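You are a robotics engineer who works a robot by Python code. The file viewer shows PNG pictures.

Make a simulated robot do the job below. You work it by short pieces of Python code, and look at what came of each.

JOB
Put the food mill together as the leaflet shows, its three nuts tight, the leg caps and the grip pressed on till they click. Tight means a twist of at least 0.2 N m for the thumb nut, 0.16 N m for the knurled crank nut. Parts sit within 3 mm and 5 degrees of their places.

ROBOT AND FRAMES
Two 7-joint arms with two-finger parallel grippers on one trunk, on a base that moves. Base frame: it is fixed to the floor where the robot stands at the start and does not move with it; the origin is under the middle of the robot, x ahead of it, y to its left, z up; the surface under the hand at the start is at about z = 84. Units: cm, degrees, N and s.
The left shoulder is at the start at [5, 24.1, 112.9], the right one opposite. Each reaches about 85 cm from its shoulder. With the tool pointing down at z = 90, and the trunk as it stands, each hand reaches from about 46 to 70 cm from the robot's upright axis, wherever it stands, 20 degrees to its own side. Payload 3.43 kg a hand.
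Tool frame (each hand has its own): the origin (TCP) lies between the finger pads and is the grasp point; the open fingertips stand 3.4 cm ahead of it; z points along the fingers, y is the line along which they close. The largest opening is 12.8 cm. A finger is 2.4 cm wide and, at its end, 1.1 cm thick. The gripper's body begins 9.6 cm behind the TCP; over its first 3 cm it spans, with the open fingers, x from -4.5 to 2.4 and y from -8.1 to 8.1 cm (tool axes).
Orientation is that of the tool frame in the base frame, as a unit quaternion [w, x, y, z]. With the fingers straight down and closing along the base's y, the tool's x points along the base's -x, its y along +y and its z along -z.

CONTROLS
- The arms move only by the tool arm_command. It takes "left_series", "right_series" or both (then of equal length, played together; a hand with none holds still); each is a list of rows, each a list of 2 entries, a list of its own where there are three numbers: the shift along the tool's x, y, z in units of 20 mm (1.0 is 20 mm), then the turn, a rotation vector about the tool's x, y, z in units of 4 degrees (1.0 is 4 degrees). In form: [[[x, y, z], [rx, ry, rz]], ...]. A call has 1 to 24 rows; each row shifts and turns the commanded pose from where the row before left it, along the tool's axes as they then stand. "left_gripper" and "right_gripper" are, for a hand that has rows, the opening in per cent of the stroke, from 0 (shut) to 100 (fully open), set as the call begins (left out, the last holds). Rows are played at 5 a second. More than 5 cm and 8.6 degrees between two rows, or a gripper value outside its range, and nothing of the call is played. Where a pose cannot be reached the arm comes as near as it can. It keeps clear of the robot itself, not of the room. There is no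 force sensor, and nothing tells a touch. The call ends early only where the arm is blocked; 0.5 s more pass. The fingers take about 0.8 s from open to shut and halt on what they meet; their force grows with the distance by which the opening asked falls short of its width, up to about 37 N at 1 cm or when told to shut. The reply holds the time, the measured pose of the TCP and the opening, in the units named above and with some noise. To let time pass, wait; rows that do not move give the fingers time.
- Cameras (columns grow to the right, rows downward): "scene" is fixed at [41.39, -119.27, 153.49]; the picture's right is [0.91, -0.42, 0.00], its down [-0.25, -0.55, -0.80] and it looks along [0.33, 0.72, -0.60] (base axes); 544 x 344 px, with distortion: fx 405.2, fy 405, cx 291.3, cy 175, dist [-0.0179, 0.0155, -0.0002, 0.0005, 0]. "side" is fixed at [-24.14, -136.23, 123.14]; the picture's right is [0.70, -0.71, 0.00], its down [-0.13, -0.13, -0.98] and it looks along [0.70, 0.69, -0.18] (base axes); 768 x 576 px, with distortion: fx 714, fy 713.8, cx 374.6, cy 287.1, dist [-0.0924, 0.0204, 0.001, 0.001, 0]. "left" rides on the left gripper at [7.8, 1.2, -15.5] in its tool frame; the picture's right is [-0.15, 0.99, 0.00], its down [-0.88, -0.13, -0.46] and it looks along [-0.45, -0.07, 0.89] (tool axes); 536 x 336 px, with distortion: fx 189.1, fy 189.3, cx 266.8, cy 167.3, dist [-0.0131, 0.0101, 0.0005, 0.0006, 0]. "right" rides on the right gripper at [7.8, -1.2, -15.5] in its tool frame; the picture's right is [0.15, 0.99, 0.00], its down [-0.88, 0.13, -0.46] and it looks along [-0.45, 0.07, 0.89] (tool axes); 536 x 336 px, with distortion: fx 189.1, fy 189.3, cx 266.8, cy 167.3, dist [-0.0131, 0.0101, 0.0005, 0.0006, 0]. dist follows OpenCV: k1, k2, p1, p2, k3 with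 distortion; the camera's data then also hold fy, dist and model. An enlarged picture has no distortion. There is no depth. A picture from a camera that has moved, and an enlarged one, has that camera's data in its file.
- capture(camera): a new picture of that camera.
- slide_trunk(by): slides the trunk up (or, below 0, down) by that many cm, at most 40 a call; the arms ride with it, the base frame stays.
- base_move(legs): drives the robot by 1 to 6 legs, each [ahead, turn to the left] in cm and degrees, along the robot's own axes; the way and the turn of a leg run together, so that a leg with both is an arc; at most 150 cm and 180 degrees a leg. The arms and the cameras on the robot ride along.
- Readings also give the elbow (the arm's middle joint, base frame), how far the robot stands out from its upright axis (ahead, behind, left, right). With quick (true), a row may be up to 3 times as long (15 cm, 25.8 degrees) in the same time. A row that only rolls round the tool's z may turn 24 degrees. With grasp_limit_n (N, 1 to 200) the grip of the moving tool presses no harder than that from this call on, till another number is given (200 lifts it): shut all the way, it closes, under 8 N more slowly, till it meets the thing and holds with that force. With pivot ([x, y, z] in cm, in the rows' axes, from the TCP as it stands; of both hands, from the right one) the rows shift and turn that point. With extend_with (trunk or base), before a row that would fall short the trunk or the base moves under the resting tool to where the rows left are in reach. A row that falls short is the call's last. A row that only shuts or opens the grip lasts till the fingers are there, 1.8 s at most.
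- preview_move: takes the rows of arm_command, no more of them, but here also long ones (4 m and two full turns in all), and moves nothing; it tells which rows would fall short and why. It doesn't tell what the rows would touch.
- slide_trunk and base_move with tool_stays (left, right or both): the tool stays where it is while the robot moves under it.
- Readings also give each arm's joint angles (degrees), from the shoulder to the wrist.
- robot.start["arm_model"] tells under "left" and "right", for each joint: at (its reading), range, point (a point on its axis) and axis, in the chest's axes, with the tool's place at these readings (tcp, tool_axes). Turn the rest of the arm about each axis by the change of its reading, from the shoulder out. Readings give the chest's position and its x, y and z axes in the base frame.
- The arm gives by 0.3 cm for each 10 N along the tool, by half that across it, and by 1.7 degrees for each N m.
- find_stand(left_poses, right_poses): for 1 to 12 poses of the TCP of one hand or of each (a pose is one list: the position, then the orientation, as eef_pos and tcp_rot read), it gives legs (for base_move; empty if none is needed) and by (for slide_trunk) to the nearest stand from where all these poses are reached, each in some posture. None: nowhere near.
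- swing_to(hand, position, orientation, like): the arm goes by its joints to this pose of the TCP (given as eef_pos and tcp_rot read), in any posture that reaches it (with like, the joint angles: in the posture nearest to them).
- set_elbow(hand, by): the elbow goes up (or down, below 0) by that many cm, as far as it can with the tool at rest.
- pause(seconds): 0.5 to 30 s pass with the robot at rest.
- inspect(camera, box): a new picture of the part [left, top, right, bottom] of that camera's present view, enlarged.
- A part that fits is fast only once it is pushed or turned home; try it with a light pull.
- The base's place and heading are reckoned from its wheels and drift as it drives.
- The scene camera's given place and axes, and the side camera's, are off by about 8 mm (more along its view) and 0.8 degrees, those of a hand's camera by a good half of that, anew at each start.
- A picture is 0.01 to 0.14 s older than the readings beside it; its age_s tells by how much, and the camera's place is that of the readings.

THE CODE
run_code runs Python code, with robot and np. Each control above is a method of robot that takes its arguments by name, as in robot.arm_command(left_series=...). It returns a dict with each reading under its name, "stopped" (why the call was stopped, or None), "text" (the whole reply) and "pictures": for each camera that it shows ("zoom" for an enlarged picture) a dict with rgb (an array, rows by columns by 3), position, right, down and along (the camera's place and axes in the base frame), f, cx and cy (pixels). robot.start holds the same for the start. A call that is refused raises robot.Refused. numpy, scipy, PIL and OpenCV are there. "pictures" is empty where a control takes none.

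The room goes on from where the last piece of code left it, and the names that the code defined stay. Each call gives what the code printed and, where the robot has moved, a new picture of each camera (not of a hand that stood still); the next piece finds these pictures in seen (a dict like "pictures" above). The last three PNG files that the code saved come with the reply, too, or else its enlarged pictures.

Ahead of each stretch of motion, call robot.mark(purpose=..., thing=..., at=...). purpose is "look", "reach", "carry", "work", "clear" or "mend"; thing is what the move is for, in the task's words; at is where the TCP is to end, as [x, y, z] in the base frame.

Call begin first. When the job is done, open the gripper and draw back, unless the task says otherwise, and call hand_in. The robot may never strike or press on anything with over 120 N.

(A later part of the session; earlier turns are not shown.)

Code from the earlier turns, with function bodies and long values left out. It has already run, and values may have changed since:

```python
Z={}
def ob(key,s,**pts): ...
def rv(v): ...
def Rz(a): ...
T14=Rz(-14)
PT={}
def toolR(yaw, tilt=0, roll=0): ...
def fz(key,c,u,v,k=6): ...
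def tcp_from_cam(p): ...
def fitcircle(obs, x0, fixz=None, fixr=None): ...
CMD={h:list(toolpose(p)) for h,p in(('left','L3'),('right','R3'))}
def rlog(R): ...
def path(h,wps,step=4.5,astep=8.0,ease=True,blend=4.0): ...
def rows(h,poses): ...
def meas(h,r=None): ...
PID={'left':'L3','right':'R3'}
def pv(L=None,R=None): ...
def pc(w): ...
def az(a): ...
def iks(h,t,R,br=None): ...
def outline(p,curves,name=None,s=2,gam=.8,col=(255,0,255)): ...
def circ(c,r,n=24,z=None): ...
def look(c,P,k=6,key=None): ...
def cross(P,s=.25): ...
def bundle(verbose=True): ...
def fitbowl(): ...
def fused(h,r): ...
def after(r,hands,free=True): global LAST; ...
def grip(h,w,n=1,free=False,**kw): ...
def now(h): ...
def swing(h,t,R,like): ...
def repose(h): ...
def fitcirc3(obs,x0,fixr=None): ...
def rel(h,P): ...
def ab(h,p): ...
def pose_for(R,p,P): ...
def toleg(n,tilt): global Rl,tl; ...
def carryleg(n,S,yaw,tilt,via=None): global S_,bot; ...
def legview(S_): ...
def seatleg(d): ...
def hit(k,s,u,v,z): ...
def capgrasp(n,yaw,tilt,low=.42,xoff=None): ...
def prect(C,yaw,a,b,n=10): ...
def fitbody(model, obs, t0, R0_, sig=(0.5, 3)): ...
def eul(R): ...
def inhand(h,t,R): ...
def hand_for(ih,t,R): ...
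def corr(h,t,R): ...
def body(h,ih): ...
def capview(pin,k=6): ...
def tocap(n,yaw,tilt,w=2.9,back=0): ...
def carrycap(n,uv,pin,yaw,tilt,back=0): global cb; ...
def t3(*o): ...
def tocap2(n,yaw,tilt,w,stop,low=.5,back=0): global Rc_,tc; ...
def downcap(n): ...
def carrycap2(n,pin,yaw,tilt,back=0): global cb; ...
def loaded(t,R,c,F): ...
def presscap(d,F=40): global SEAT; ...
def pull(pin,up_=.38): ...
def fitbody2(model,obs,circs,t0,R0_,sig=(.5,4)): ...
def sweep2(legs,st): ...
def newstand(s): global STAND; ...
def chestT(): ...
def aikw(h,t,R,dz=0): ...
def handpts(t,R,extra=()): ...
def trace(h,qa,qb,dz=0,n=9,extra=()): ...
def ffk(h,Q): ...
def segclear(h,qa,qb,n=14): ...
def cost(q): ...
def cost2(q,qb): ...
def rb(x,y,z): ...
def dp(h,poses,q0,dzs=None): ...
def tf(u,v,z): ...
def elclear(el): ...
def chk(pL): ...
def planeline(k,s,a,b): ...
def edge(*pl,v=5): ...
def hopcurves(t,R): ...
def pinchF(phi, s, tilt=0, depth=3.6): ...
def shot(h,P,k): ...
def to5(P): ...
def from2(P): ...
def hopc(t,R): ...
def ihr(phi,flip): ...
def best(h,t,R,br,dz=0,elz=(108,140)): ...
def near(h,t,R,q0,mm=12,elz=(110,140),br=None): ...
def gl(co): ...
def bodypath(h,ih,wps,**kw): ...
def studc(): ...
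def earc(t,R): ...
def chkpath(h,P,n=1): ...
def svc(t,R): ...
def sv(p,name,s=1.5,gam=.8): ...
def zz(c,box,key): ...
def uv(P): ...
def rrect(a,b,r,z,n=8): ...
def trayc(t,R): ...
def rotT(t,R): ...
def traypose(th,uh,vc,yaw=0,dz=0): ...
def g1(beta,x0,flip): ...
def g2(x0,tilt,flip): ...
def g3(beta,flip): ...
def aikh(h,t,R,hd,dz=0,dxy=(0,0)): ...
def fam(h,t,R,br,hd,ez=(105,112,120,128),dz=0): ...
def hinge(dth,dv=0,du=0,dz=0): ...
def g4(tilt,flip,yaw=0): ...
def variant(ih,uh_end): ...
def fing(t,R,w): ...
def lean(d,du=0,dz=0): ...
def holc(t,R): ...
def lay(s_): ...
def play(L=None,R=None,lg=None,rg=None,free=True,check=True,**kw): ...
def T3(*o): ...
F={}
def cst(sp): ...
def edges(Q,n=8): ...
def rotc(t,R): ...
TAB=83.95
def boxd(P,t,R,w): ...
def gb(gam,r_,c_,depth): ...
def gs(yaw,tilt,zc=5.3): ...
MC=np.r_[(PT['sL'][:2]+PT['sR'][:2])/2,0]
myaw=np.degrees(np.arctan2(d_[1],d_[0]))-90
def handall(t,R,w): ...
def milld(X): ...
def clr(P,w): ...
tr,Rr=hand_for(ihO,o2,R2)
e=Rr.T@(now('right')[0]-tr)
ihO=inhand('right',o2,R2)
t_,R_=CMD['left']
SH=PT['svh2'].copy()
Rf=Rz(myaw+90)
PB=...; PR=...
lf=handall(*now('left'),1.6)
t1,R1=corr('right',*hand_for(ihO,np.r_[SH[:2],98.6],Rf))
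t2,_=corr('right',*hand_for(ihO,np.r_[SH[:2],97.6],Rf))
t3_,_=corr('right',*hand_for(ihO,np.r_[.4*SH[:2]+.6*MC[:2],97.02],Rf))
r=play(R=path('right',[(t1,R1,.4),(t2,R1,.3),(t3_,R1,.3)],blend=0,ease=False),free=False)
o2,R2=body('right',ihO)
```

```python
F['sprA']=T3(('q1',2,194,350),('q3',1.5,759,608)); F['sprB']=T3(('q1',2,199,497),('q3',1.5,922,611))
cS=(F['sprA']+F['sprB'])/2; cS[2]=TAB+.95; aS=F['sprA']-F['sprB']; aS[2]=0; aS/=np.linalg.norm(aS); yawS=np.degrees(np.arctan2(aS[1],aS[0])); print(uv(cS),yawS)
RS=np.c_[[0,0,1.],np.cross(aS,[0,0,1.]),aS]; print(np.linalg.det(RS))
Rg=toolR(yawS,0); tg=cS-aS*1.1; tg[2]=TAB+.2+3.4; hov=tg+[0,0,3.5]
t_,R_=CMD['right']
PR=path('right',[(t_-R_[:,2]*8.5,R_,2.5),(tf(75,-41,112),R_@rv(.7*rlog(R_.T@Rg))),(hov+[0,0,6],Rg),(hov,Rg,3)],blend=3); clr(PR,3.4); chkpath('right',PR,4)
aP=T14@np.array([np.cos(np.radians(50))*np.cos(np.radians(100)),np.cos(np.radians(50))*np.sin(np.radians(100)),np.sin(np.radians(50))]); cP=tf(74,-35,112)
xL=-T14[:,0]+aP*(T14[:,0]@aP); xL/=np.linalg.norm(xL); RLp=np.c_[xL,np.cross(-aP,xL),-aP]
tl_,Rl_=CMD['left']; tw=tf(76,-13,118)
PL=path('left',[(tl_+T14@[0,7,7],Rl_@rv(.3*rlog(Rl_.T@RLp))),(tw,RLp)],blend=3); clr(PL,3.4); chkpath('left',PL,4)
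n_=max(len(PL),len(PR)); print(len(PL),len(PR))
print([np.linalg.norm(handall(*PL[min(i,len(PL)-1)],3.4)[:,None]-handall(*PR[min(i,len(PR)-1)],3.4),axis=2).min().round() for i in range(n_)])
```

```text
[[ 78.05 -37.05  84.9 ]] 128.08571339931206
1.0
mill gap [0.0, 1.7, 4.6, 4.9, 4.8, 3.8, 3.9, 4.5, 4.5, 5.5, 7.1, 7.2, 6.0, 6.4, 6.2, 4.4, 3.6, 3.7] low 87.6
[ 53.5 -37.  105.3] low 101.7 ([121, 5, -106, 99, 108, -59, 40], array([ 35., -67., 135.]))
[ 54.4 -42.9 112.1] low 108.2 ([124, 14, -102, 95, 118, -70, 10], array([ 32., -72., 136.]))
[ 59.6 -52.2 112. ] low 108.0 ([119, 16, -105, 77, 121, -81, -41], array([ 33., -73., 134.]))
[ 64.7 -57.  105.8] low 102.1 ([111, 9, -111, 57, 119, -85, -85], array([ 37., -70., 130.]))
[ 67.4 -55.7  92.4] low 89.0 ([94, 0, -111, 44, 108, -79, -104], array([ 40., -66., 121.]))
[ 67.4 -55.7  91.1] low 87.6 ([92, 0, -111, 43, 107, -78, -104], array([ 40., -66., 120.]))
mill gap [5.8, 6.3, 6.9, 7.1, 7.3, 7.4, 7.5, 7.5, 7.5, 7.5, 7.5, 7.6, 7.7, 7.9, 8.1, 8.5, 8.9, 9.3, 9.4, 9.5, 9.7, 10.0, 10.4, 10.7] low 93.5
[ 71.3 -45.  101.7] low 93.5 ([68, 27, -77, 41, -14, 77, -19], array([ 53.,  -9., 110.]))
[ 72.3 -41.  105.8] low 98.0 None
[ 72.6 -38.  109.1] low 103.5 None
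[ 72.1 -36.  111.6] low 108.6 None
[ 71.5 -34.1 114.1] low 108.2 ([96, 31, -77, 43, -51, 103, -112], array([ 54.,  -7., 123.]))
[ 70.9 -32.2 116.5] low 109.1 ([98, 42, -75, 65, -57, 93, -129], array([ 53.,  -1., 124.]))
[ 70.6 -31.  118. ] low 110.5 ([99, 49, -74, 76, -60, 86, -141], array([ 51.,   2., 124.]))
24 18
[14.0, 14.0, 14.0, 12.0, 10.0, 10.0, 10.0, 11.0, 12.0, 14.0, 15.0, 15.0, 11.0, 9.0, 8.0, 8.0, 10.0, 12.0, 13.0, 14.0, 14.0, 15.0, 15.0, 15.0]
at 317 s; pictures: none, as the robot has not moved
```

```python
tw=tf(71,-14,118)
PL=path('left',[(tf(76,-19,110),Rl_@rv(.15*rlog(Rl_.T@RLp))),(tf(69,-14,116),Rl_@rv(.55*rlog(Rl_.T@RLp))),(tw,RLp)],blend=3); clr(PL,3.4); chkpath('left',PL,4)
PR=[PR[0]]+PR if False else PR
n_=max(len(PL),len(PR)); gap=[np.linalg.norm(handall(*PL[min(i,len(PL)-1)],3.4)[:,None]-handall(*PR[min(i,len(PR)-1)],3.4),axis=2).min().round() for i in range(n_)]; print(gap)
if min(gap)>=6 and min(milld(handall(t,R,3.4)).min() for t,R in PL)>2.5:
    robot.mark(purpose='clear',thing='rotor',at=[float(x) for x in CMD['right'][0]])
    r=grip('right',3.3)
    robot.mark(purpose='reach',thing='spring',at=[float(x) for x in hov])
    r=play(L=PL,R=PR,lg=pc(3.4))
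    def sprc(c,R): return [c+circ([0,0,0],.97,14,z)@R.T for z in(-1.65,1.65)]
    outline(look('right',cS,4,'s1'),sprc(cS,RS),'a.png',s=2,gam=.8)
    outline(look('side',SH+[0,0,7],6,'s2'),rotc(np.r_[MC[:2],97.04],Rf)[3:5]+studc(),'b.png',s=1.5,gam=.7)
    outline(look('left',SH+[0,0,4],3.5,'s3'),rotc(np.r_[MC[:2],97.04],Rf)+studc(),'c.png',s=2,gam=.7)
```

```text
mill gap [5.1, 5.2, 5.6, 5.9, 6.1, 6.4, 6.8, 7.2, 7.7, 8.4, 9.1, 9.5, 9.5, 9.2, 8.9, 8.6, 8.4, 8.3, 8.3, 8.5, 8.7, 9.1, 9.2, 9.2] low 94.3
[ 70.9 -44.1 102.6] low 94.3 ([68, 30, -77, 46, -14, 76, -18], array([ 53.,  -7., 110.]))
[ 68.5 -36.2 110.5] low 102.7 ([77, 39, -75, 52, -20, 91, -35], array([ 53.,  -3., 115.]))
[ 66.1 -33.2 113.3] low 107.7 ([84, 41, -76, 56, -27, 99, -57], array([ 53.,  -2., 118.]))
[ 64.  -30.7 115.7] low 112.7 ([91, 46, -76, 66, -36, 100, -77], array([ 52.,   0., 121.]))
[ 64.3 -30.5 116.7] low 110.9 ([96, 48, -74, 73, -46, 98, -99], array([ 51.,   1., 123.]))
[ 65.  -30.6 117.5] low 110.1 ([97, 52, -71, 84, -56, 90, -120], array([ 50.,   3., 123.]))
[ 65.5 -30.8 118. ] low 110.5 ([97, 56, -70, 91, -61, 84, -133], array([ 49.,   5., 123.]))
[14.0, 12.0, 11.0, 9.0, 9.0, 10.0, 11.0, 12.0, 14.0, 16.0, 18.0, 18.0, 16.0, 15.0, 15.0, 15.0, 16.0, 16.0, 16.0, 16.0, 16.0, 16.0, 16.0, 15.0]
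right t=318 at [ 53.86 -36.66 104.05] err [-0.02  0.08  0.  ] [-0.15 -0.03  0.07] w 3.29 q [120, 3, -108, 98, 107, -57, 40] el [ 35 -67 135] chest 119.85 
left t=324 at [ 65.64 -30.64 117.96] err [ 0.13  0.12 -0.04] [ 0.19  0.08 -0.  ] w 3.43 q [88, 53, -56, 90, -67, 90, -130] el [ 50   4 120] chest 119.95 
right t=324 at [ 67.46 -55.71  91.24] err [ 0.01 -0.01  0.19] [ 0.   -0.2  -0.07] w 3.29 q [90, 0, -105, 44, 101, -80, -103] el [ 40 -67 120] chest 119.95
at 323 s; pictures: scene, right, left, side, a.png, b.png, c.png
```

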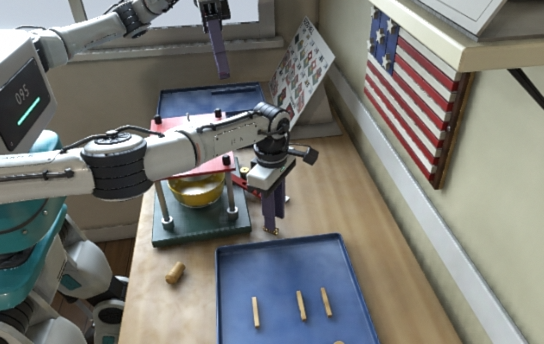

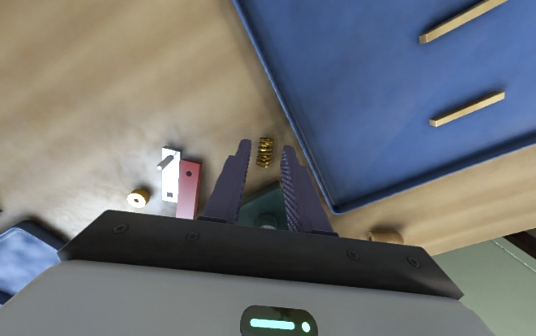

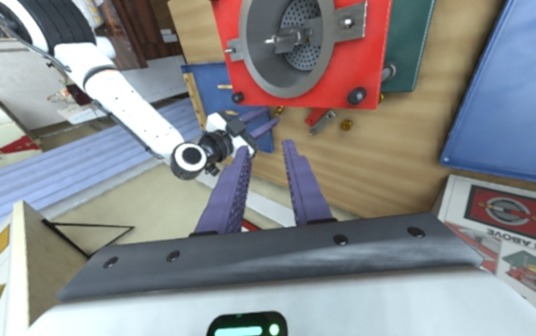

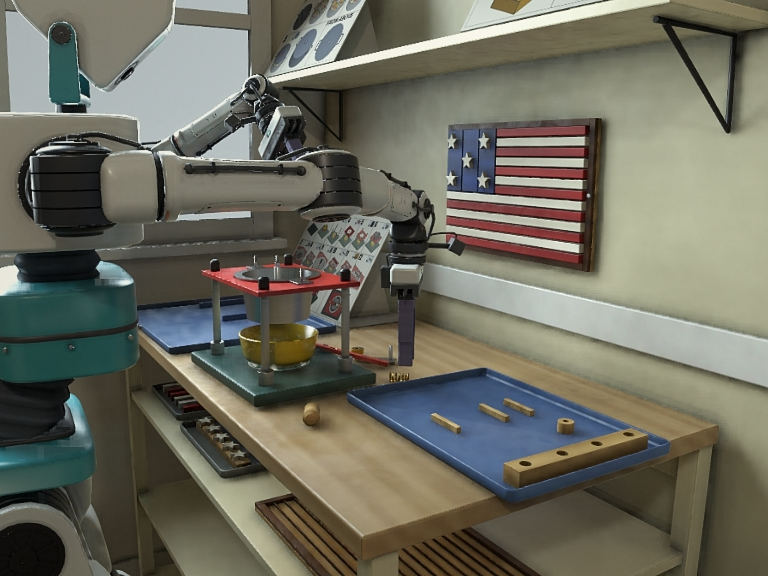

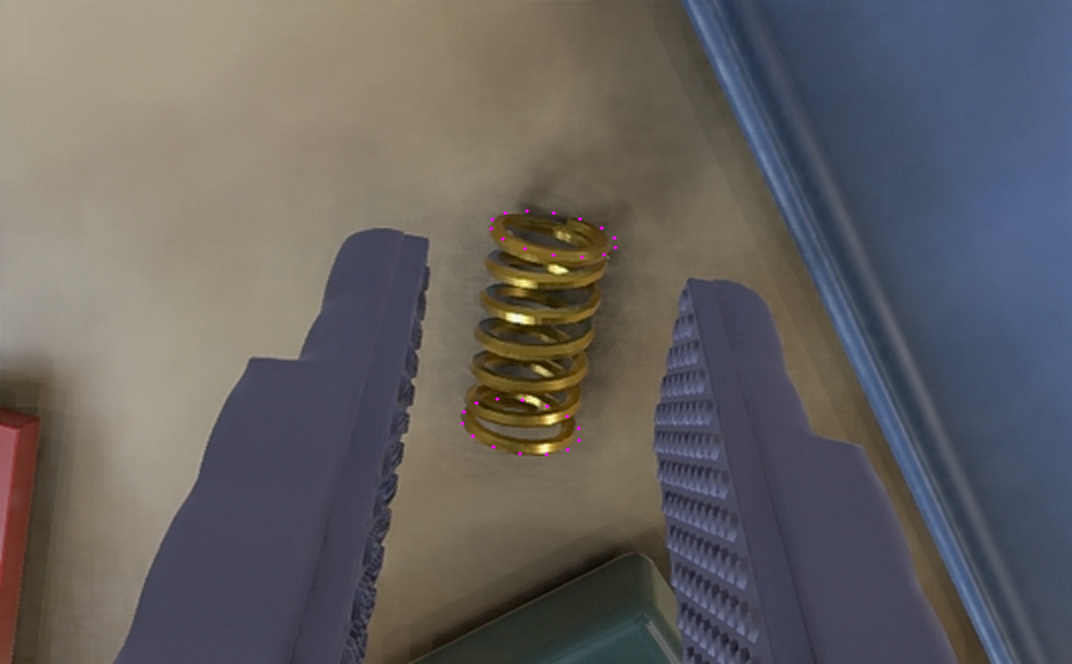

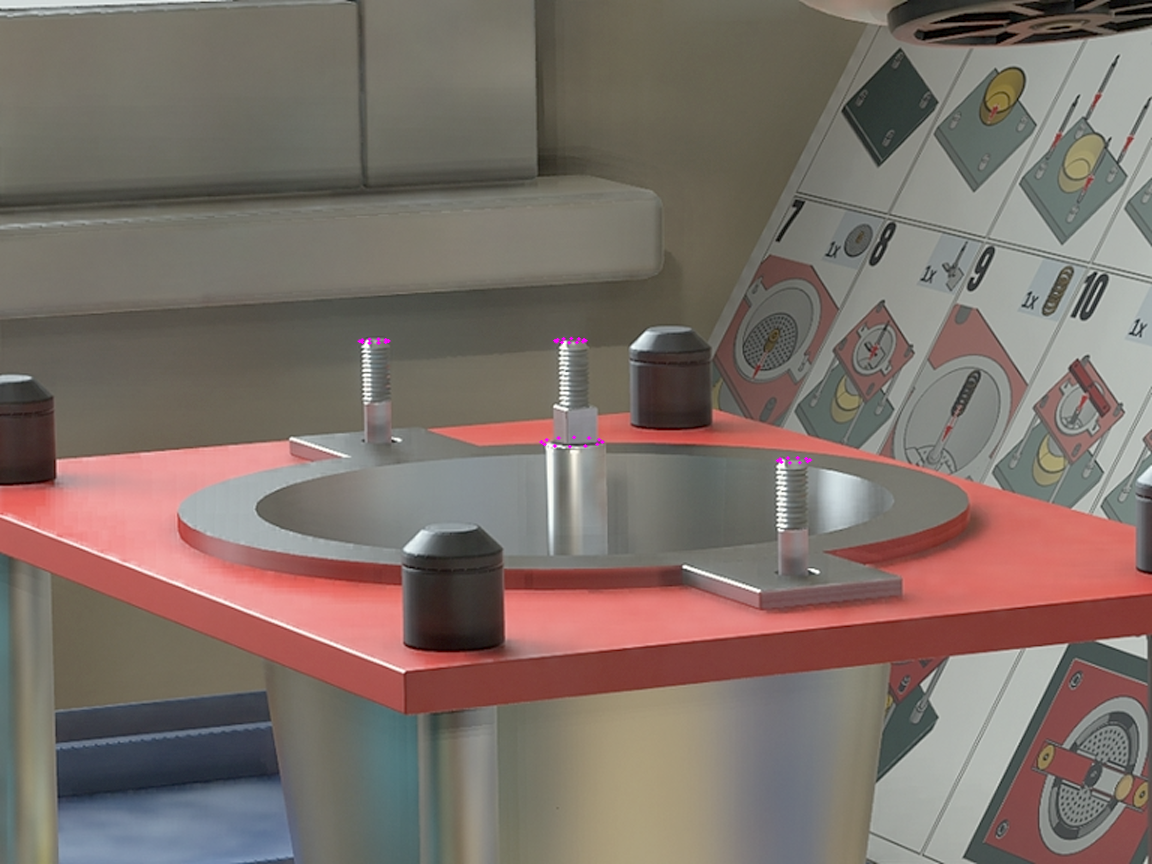

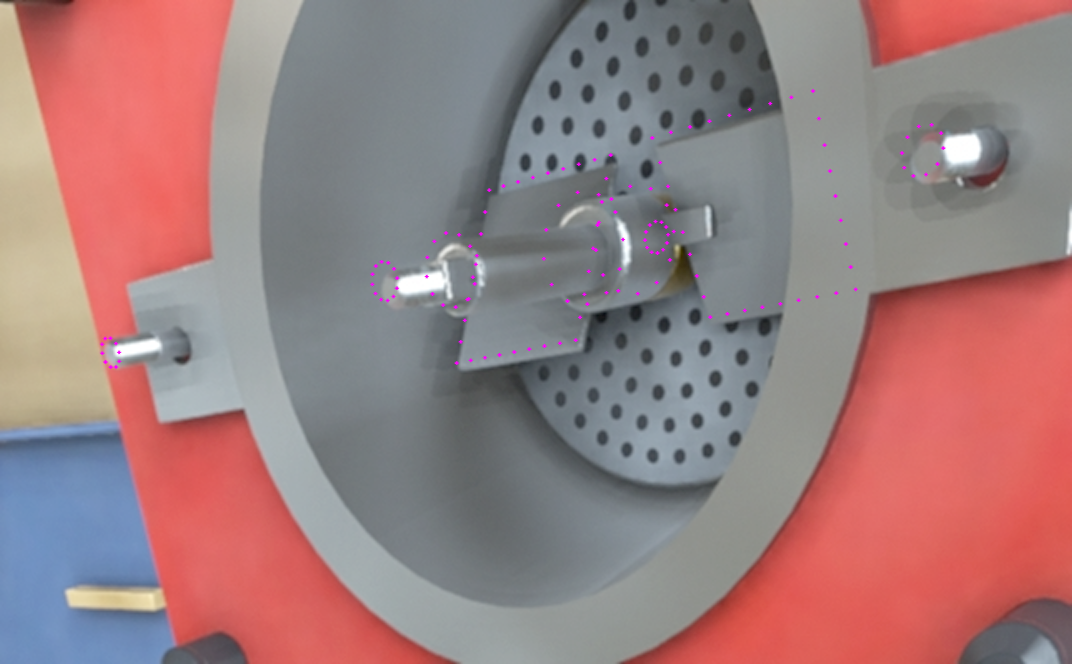

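```python
ob('s2',1.5,shT=(572,343),sL=(375,342),sR=(791,461)); ob('s3',2,shT=(389,287),sL=(930,158),sR=(111,353))
robot.mark(purpose='reach',thing='spring',at=[float(x) for x in tg])
r=play(R=path('right',[corr('right',tg,Rg)],step=1.3))
r=grip('right',0,grasp_limit_n=20)
ihS=inhand('right',cS,RS); print(ihS[0])
A=look('right',cS,4,'s1')
yaw_=np.degrees(np.arctan2(aP[1],aP[0])); RrP=toolR(yaw_,50); RSp=RrP@ihS[1]; print(RSp[:,2],aP)
PR,PB=bodypath('right',ihS,[(cS+[0,0,4],RS,2),(tf(78,-39,103),RS@rv(.45*rlog(RS.T@RSp))),(cP,RSp)],blend=3); clr(PR,1.9)
lf=handall(*now('left'),3.4); print([np.linalg.norm(handall(t,R,1.9)[:,None]-lf,axis=2).min().round() for t,R in PR])
assert 1.6<r['right_gripper_width']<2.1
robot.mark(purpose='carry',thing='spring',at=[float(x) for x in PR[-1][0]])
r=play(R=PR)
c2,R2=body('right',ihS)
outline(look('right',c2,5,'s4'),sprc(c2,R2),'a.png',s=2,gam=.8)
outline(look('side',c2,6,'s5'),sprc(c2,R2),'b.png',s=1.5,gam=.7)
outline(look('left',c2,5,'s6'),sprc(c2,R2),'c.png',s=2,gam=.7)
```

```text
right t=325 at [ 67.45 -55.72  87.48] err [ 0.01 -0.03  0.04] [-0.04 -0.27 -0.09] w 3.29 q [87, -1, -107, 41, 100, -76, -104] el [ 40 -66 118] chest 119.99 
right t=326 at [ 67.44 -55.68  87.43] err [-0.01  0.02 -0.02] [-0.02 -0.14 -0.05] w 1.7 q [87, -1, -107, 41, 100, -76, -104] el [ 40 -66 118] chest 119.99 
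[-1.09  0.    2.53]
[0.04 0.64 0.77] [0.04 0.64 0.77]
mill gap [3.7, 3.8, 5.7, 8.1, 7.5, 6.6, 5.7, 5.6, 5.8, 6.0, 6.3] low 85.1
[16.0, 16.0, 17.0, 19.0, 20.0, 22.0, 23.0, 21.0, 19.0, 18.0, 17.0]
right t=329 at [ 63.08 -54.58 112.8 ] err [-0.07 -0.09  0.  ] [ 0.    0.33 -0.24] w 1.7 q [95, 27, -83, 61, 136, -82, -68] el [ 33 -79 123] chest 119.99
at 329 s; pictures: scene, right, side, a.png, b.png, c.png
```

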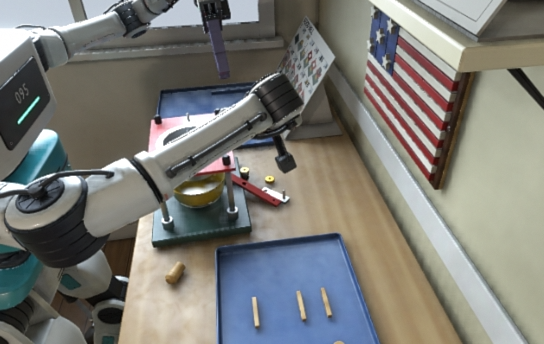

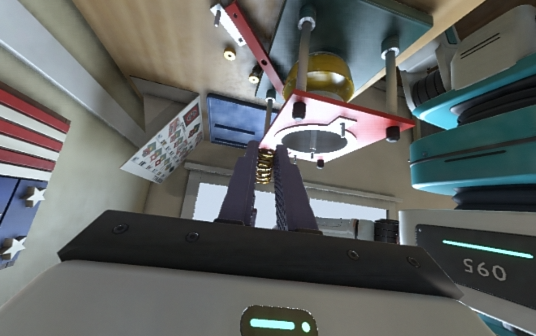

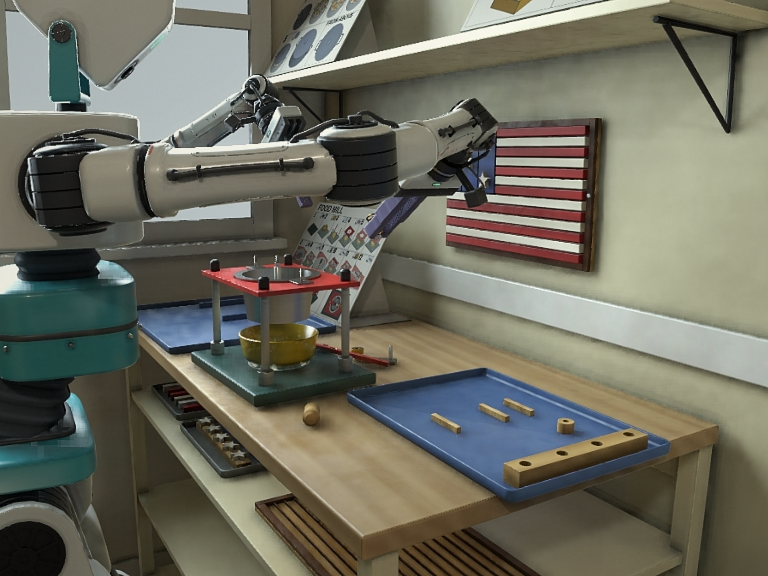

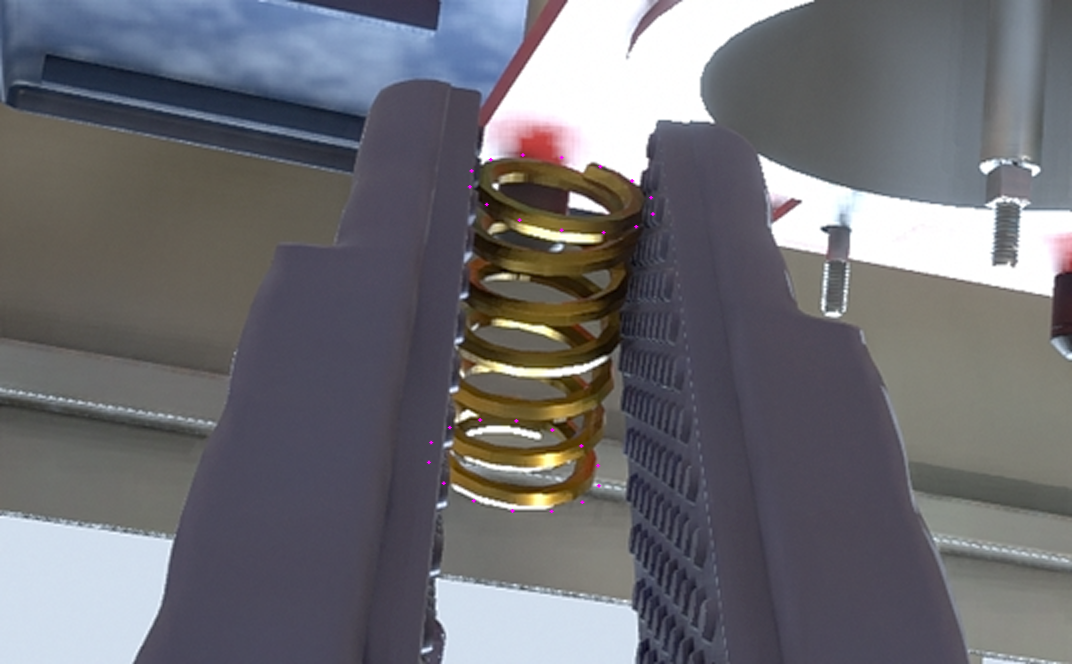

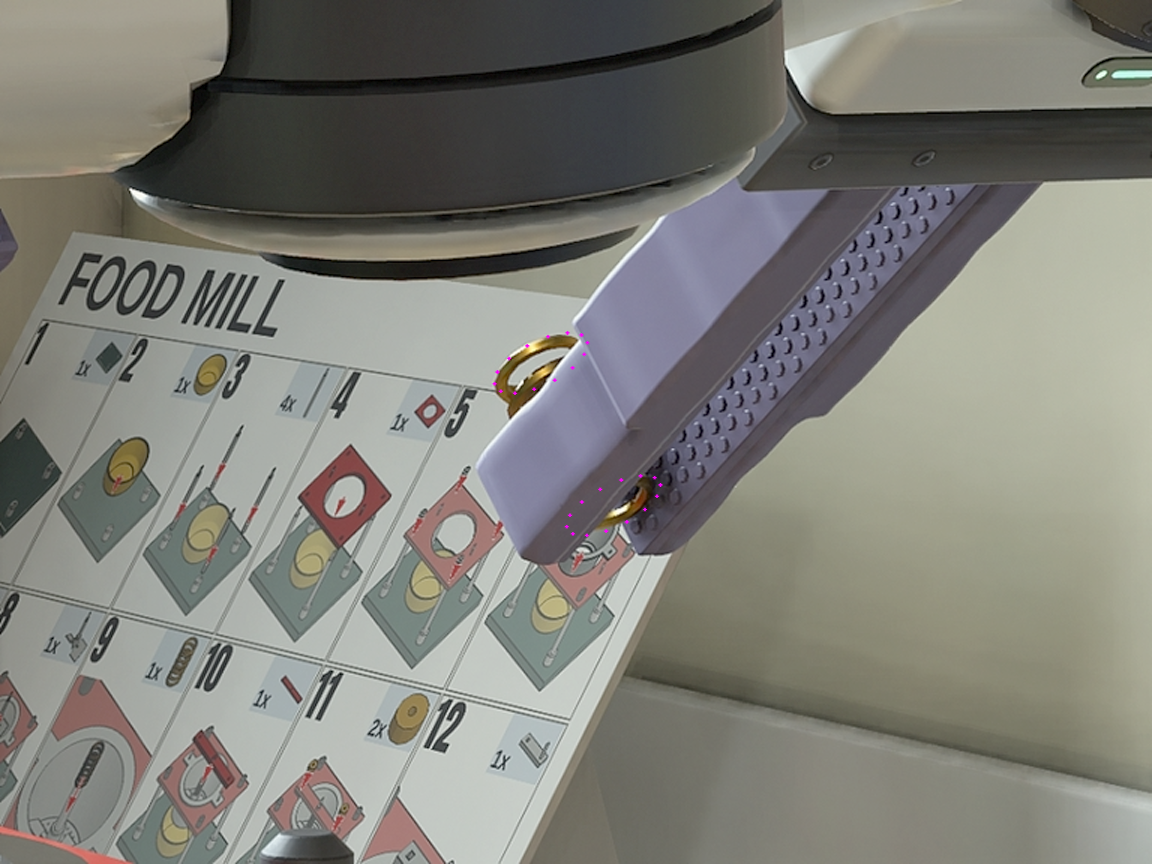

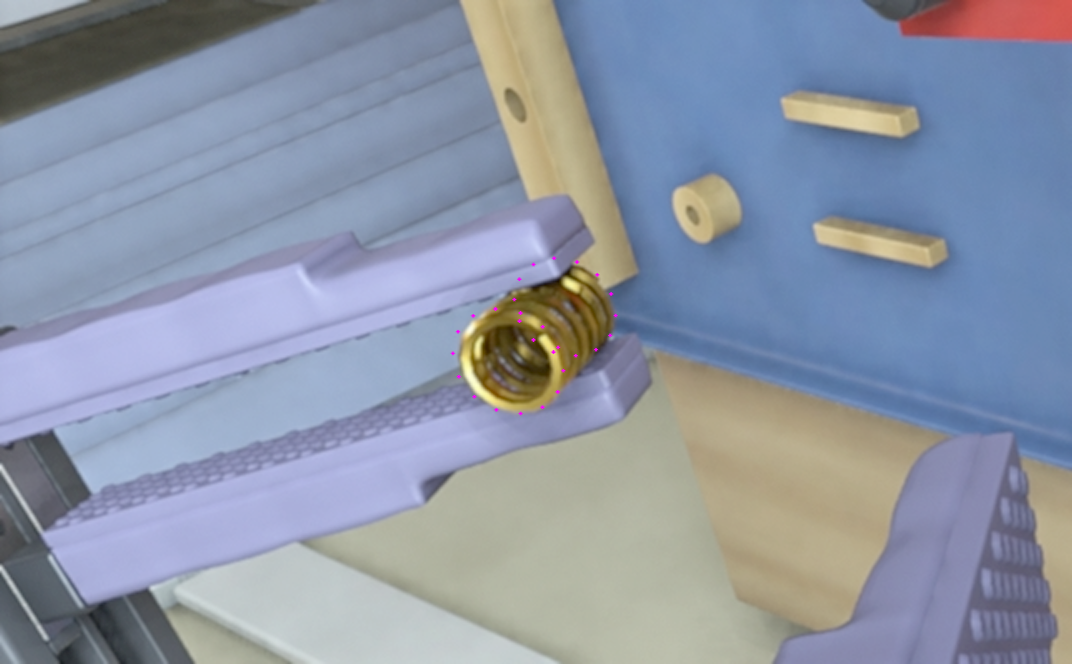

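```python
import inspect as _i
print(now('left'));print(now('right'))
print(ihS); print(body('right',ihS)); print(RLp)
print({k:np.round(uv(v),2) for k,v in PT.items()})
```

```text
(array([ 65.64, -30.64, 117.96]), array([[-0.98,  0.19, -0.05],
       [ 0.17,  0.75, -0.64],
       [-0.08, -0.63, -0.77]]))
(array([ 63.08, -54.58, 112.8 ]), array([[-0.05, -1.  ,  0.05],
       [-0.64,  0.07,  0.76],
       [-0.77,  0.01, -0.64]]))
(array([-1.09,  0.  ,  2.53]), array([[ 0., -0., -1.],
       [-0., -1.,  0.],
       [-1.,  0., -0.]]))
(array([ 63.27, -51.95, 112.  ]), array([[-0.05,  1.  ,  0.05],
       [-0.77, -0.07,  0.64],
       [ 0.64, -0.01,  0.77]]))
[[-0.98  0.19 -0.04]
 [ 0.17  0.75 -0.64]
 [-0.09 -0.64 -0.77]]
{'kNL': array([[ 53.65, -11.52,  88.79]]), 'kFL': array([[ 68.83, -11.06,  88.78]]), 'kNR': array([[ 54.35, -33.13,  88.78]]), 'kFR': array([[ 69.51, -32.65,  88.79]]), 'pFL': array([[83.26, 39.32, 86.68]]), 'pNR': array([[67.42, 18.15, 86.68]]), 'pFR': array([[82.64, 17.68, 86.68]]), 'stL': array([[75.56, 37.94, 89.22]]), 'stR': array([[75.07, 19.26, 89.24]]), 'sv': array([[74.65,  7.29, 86.2 ]]), 'hL': array([[56.63, 19.55, 92.3 ]]), 'hR': array([[56.2 ,  0.74, 92.31]]), 'l1': array([[ 82.4 , -66.68, 101.67]]), 'l2': array([[ 88.62, -66.76, 101.67]]), 'nutB': array([[ 90.92, -56.61,  85.78]]), 'cpin': array([[ 84.76, -62.5 ,  87.98]]), 'csq': array([[ 82.69, -57.01,  85.17]]), 'l3': array([[ 94.82, -66.83, 101.66]]), 'cap4': array([[ 96.2 , -61.46,  86.46]]), 'l4': array([[100.94, -66.95, 101.66]]), 'nutA': array([[ 84.03, -36.47,  85.77]]), 'nutC': array([[ 82.76, -41.32,  85.85]]), 'cap1': array([[ 90.4 , -38.64,  86.44]]), 'cap2': array([[ 91.84, -42.65,  86.44]]), 'cap3': array([[103.8 , -41.2 ,  86.44]]), 'barN': array([[ 82.42, -48.7 ,  86.16]]),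 'barC': array([[ 91.81, -48.81,  86.19]]), 'pNL': array([[68.06, 39.78, 86.68]]), 'grip': array([[100.18, -63.12,  89.12]]), 'barF': array([[101.25, -48.89,  86.16]]), 'rot': array([[ 98.85, -57.37,  94.85]]), 'studL': array([[ 61.25, -12.76, 104.83]]), 'studR': array([[ 61.83, -31.48, 104.83]]), 'spr': array([[ 89.76, -63.76,  87.74]]), 'svh': array([[ 61.5 , -22.03,  97.1 ]]), 'cNL': array([[ 53.77, -11.23, 104.31]]), 'cFL': array([[ 68.69, -11.16, 104.32]]), 'cNR': array([[ 54.37, -33.04, 104.3 ]]), 'cFR': array([[ 69.51, -32.65, 104.31]]), 'sL': array([[ 61.18, -12.75, 104.82]]), 'sR': array([[ 61.87, -31.46, 104.8 ]]), 'svh2': array([[ 61.71, -22.06,  97.04]]), 'nut1': array([[ 80.52, -18.02,  85.39]]), 'barC2': array([[ 73.38, -21.11,  87.24]]), 'nut2': array([[ 74.06, -12.65,  85.39]])}
at 329 s; pictures: none, as the robot has not moved
```

```python
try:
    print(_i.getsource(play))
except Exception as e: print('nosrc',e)
import dis,io,contextlib
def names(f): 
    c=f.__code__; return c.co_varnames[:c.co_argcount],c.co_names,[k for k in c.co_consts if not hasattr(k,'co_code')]
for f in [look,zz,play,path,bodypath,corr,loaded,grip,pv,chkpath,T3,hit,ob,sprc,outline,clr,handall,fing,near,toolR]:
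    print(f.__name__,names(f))
c2,R2=body('right',ihS)
for c in ['scene','side','left','right']:
    p=robot.capture(camera=c)['pictures'][c]
    globals()['p_'+c]=p
from PIL import Image
sv(p_scene,'a.png',2); sv(p_left,'b.png',2); sv(p_right,'c.png',2)
```

```text
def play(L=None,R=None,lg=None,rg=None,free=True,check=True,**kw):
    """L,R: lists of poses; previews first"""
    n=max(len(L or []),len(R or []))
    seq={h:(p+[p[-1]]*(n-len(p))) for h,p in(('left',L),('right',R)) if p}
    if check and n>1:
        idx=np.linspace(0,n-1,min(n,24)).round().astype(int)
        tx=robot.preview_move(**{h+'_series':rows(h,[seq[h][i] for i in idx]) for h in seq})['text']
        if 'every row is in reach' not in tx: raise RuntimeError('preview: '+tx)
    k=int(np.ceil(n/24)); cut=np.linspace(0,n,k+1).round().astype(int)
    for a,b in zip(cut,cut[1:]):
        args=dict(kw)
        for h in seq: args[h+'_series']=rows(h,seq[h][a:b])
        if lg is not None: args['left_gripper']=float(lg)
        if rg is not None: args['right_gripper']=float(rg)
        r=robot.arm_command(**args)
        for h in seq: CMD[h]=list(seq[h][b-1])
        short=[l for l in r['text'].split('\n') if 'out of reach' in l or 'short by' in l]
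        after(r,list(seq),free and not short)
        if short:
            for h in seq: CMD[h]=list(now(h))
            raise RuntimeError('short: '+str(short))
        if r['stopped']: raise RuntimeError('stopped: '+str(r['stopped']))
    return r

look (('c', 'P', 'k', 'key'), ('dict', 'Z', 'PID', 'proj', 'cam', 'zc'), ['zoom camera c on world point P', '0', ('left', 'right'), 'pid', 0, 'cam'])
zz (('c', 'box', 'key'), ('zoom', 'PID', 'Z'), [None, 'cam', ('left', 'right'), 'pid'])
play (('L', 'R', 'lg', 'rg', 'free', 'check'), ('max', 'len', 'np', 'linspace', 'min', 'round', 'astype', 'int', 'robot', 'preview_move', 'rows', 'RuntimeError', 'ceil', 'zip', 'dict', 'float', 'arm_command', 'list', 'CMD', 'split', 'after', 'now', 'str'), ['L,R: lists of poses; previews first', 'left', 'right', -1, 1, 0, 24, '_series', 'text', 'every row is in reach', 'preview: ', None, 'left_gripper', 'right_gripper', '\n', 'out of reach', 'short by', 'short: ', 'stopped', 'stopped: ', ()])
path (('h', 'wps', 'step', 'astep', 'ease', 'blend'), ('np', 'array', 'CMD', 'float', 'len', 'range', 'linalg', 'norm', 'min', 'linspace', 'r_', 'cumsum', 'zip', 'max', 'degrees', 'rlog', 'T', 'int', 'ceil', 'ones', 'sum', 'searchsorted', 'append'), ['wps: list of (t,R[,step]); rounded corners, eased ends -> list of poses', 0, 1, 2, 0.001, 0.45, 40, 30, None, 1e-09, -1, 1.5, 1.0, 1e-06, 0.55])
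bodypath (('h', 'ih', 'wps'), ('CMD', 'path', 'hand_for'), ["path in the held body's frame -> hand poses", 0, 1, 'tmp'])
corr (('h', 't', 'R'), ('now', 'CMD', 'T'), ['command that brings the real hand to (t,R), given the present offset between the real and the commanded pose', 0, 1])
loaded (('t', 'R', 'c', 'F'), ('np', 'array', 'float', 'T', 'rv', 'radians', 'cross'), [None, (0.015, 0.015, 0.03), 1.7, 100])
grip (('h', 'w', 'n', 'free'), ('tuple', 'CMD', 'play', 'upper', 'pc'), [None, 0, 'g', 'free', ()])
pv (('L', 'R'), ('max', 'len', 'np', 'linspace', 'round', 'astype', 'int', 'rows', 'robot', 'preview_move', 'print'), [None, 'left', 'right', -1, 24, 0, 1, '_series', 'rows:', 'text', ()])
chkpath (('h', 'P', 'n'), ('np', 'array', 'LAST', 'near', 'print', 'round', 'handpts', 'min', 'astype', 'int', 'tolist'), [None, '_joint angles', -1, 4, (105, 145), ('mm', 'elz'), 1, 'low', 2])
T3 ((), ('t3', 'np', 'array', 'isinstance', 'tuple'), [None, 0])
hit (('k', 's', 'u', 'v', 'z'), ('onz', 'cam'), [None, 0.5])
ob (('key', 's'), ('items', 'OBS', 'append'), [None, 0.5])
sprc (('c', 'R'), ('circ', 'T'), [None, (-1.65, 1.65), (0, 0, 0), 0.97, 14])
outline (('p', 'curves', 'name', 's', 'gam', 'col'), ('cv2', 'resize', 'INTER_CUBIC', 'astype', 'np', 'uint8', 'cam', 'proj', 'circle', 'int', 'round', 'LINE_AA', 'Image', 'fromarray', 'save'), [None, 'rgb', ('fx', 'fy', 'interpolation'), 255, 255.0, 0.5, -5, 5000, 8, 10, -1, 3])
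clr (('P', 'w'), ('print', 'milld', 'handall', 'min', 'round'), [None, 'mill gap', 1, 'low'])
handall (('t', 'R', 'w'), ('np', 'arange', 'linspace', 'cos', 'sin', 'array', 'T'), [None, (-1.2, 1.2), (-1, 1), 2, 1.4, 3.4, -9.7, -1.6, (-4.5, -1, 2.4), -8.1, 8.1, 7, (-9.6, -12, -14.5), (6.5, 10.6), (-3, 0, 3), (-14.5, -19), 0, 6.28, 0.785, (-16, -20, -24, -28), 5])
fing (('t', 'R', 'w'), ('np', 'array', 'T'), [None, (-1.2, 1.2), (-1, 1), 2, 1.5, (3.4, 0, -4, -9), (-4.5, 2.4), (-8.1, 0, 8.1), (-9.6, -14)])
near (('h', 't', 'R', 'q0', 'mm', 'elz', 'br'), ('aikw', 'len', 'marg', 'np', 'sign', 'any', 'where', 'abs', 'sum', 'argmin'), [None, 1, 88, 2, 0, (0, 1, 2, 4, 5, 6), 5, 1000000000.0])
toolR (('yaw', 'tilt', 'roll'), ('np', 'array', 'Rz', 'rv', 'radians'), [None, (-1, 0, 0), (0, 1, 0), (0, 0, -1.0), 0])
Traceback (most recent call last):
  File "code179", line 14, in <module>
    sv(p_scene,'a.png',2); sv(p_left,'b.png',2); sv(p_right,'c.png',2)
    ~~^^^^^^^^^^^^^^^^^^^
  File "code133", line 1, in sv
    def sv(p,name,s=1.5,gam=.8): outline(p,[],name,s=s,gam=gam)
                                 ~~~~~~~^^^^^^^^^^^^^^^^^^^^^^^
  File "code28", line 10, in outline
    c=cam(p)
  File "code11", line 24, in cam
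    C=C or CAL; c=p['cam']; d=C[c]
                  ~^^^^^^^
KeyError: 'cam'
at 329 s; pictures: none, as the robot has not moved
```

```python
def cap(c,key=None):
    p=dict(robot.capture(camera=c)['pictures'][c]); p['cam']=c
    if c in('left','right'): p['pid']=PID[c]
    if key: Z[key]=p
    return p
c2,R2=body('right',ihS)
p=cap('scene'); outline(p,sprc(c2,R2),'a.png',2)
p=look('left',c2,3,'sL1'); outline(p,sprc(c2,R2),'b.png',2)
p=look('right',c2,3,'sR1'); outline(p,sprc(c2,R2),'c.png',2)
a,A=now('left'); print('spring in left tool',A.T@(c2-a),A.T@R2[:,2])
a,A=now('right'); print('spring in right tool',A.T@(c2-a),A.T@R2[:,2])
```

```text
spring in left tool [ -0.84 -12.64  18.3 ] [-0.  0. -1.]
spring in right tool [-1.09  0.    2.53] [-1.  0. -0.]
at 329 s; pictures: a.png, b.png, c.png
```

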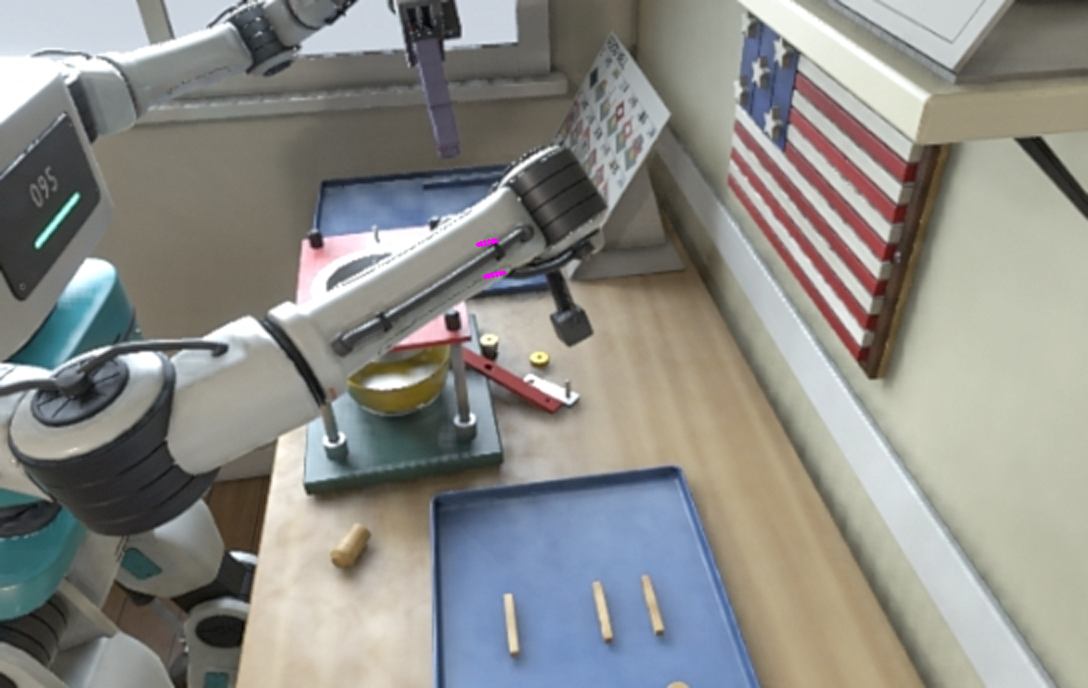

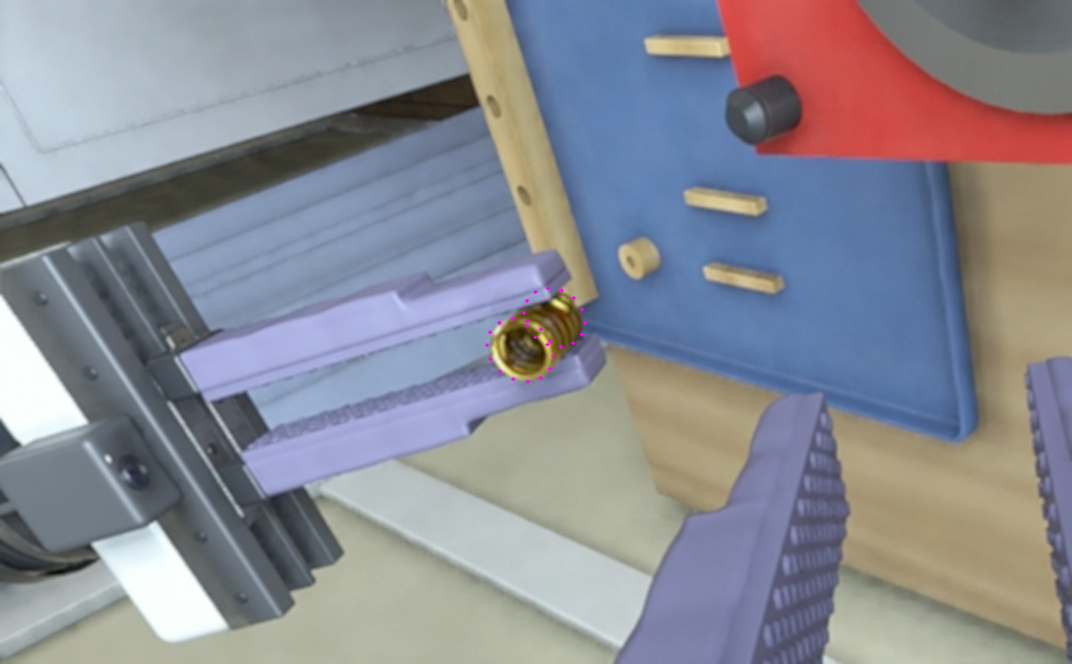

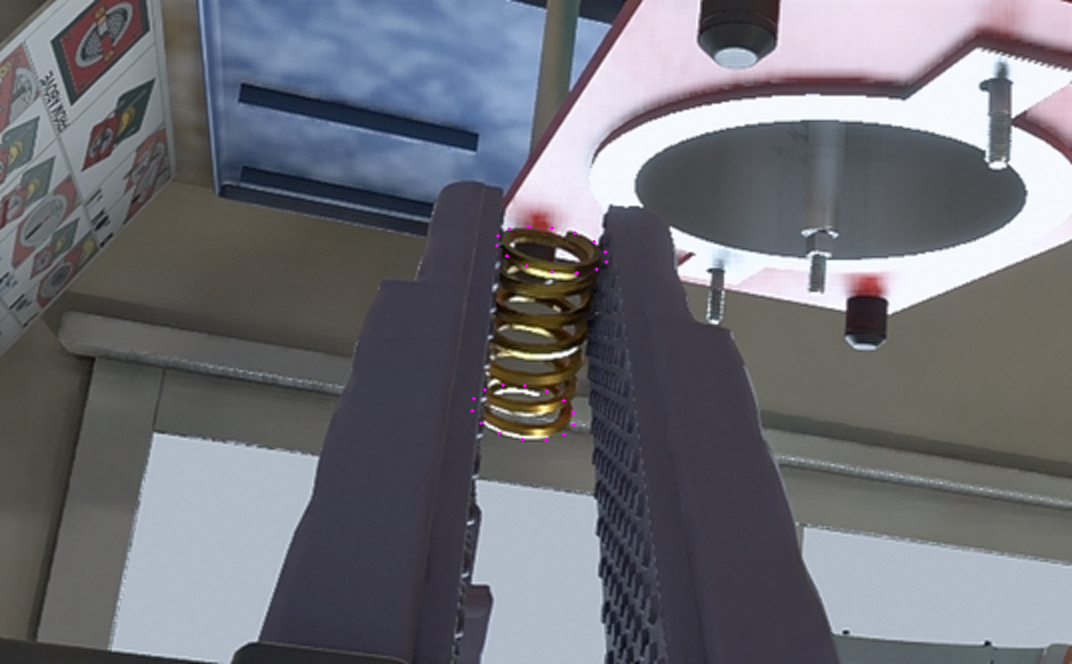

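```python
aP=R2[:,2]
zL=-aP; xL=RLp[:,0]-zL*(RLp[:,0]@zL); xL/=np.linalg.norm(xL); RLg=np.c_[xL,np.cross(zL,xL),zL]
tLg=c2+3.8*aP
P=path('left',[(tLg+7*aP,RLg),(tLg+1.8*aP,RLg,2.5)])
chkpath('left',P,3); clr(P,3.4)
robot.mark(purpose='reach',thing='spring',at=tLg.tolist())
r=play(L=P)
a,A=now('left'); c2,R2=body('right',ihS); print('spring in left tool',A.T@(c2-a),A.T@R2[:,2])
p=look('left',c2,4,'sL2'); outline(p,sprc(c2,R2),'b.png',2)
p=look('right',c2,3,'sR2'); outline(p,sprc(c2,R2),'c.png',2)
```

```text
[ 65.3 -33.  118.3] low 110.9 ([91, 51, -60, 91, -67, 87, -129], array([ 51.,   3., 121.]))
[ 63.9 -44.2 119.9] low 112.4 ([94, 34, -62, 85, -73, 83, -119], array([ 54.,  -6., 123.]))
[ 63.6 -48.4 116.3] low 108.8 ([92, 30, -66, 84, -76, 78, -118], array([ 55.,  -8., 122.]))
[ 63.6 -48.4 116.3] low 108.8 ([92, 30, -66, 84, -76, 78, -118], array([ 55.,  -8., 122.]))
mill gap [10.3, 11.9, 12.6, 11.9, 10.4, 8.4, 7.6] low 111.6
left t=331 at [ 63.44 -48.43 116.27] err [-0.12 -0.06 -0.03] [-0.1   0.09  0.07] w 3.43 q [91, 29, -64, 85, -77, 78, -117] el [ 55  -8 121] chest 119.78 
spring in left tool [-0.1   0.06  5.53] [ 0. -0. -1.]
at 331 s; pictures: scene, left, side, b.png, c.png
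```

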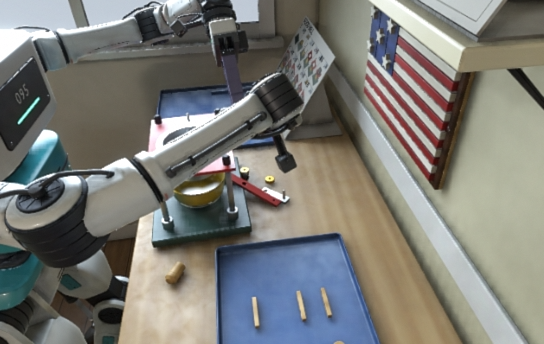

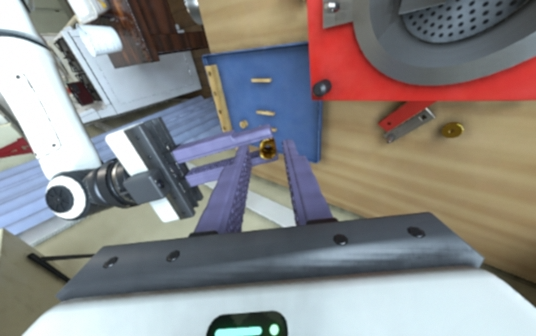

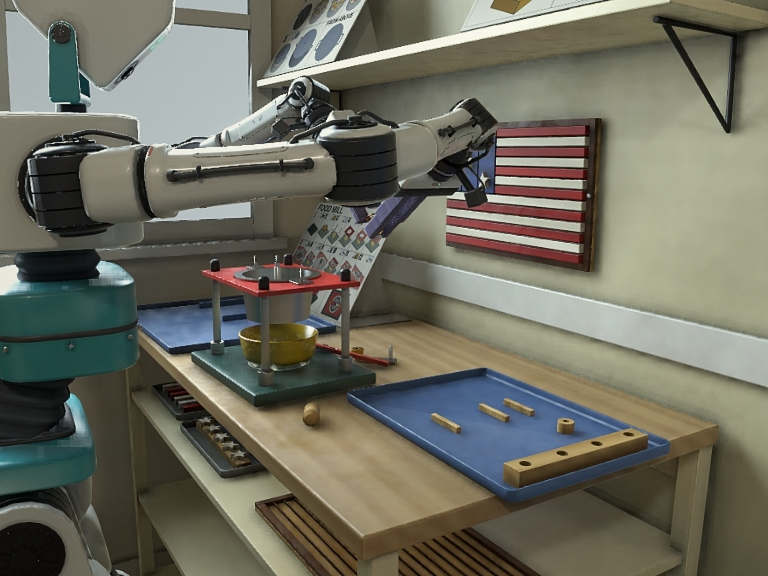

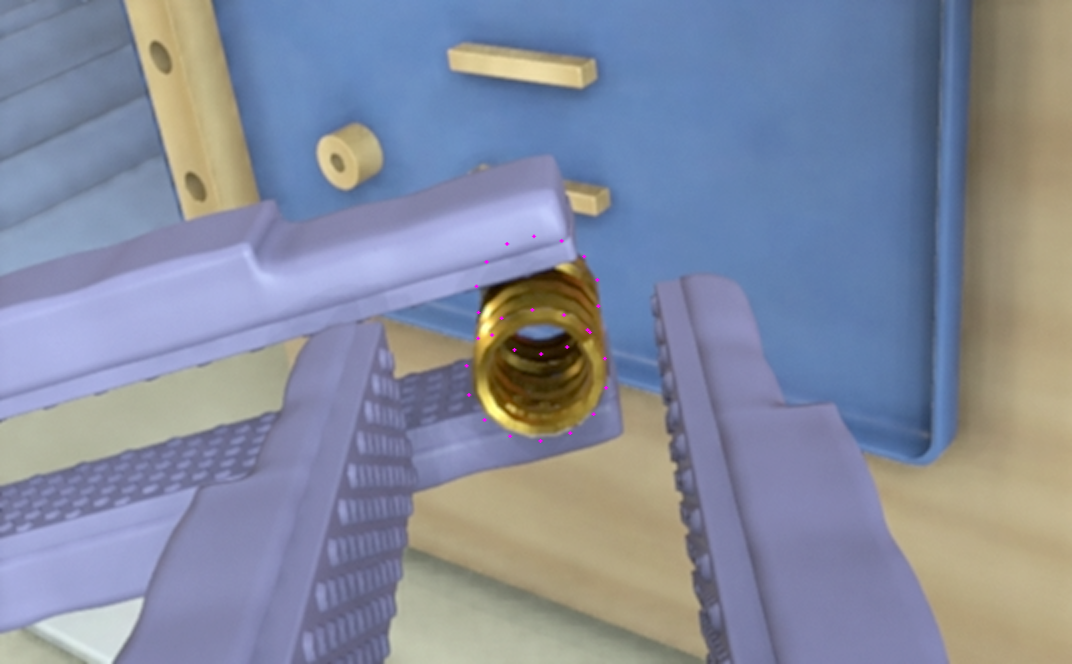

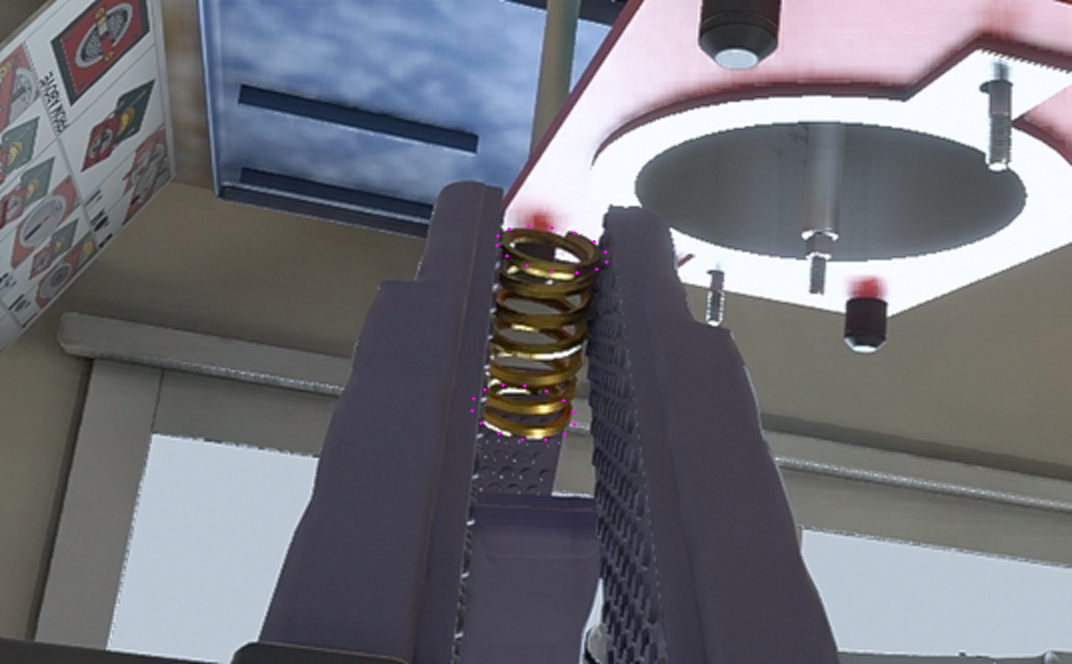

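```python
tg=c2+3.8*R2[:,2]
t,R=corr('left',tg,RLg)
r=play(L=path('left',[(t,R,1.2)]),free=False)
r=grip('left',0,grasp_limit_n=20)
a,A=now('left'); c2,R2=body('right',ihS); print('spring in left tool',A.T@(c2-a),A.T@R2[:,2])
p=look('left',c2,4,'sL3'); outline(p,sprc(c2,R2),'b.png',2)
p=look('right',c2,3,'sR3'); outline(p,sprc(c2,R2),'c.png',2)
```

```text
left t=332 at [ 63.5  -49.45 114.99] err [-0.03  0.03  0.06] [-0.15  0.15  0.06] w 3.43 q [90, 28, -65, 84, -79, 77, -117] el [ 54  -9 121] chest 119.78 
left t=333 at [ 63.5  -49.45 114.97] err [-0.03  0.03  0.04] [-0.12  0.12  0.08] w 1.75 q [90, 28, -65, 84, -79, 77, -117] el [ 54  -9 121] chest 119.78 
spring in left tool [ 0.03 -0.02  3.89] [ 0. -0. -1.]
at 333 s; pictures: scene, left, side, b.png, c.png
```

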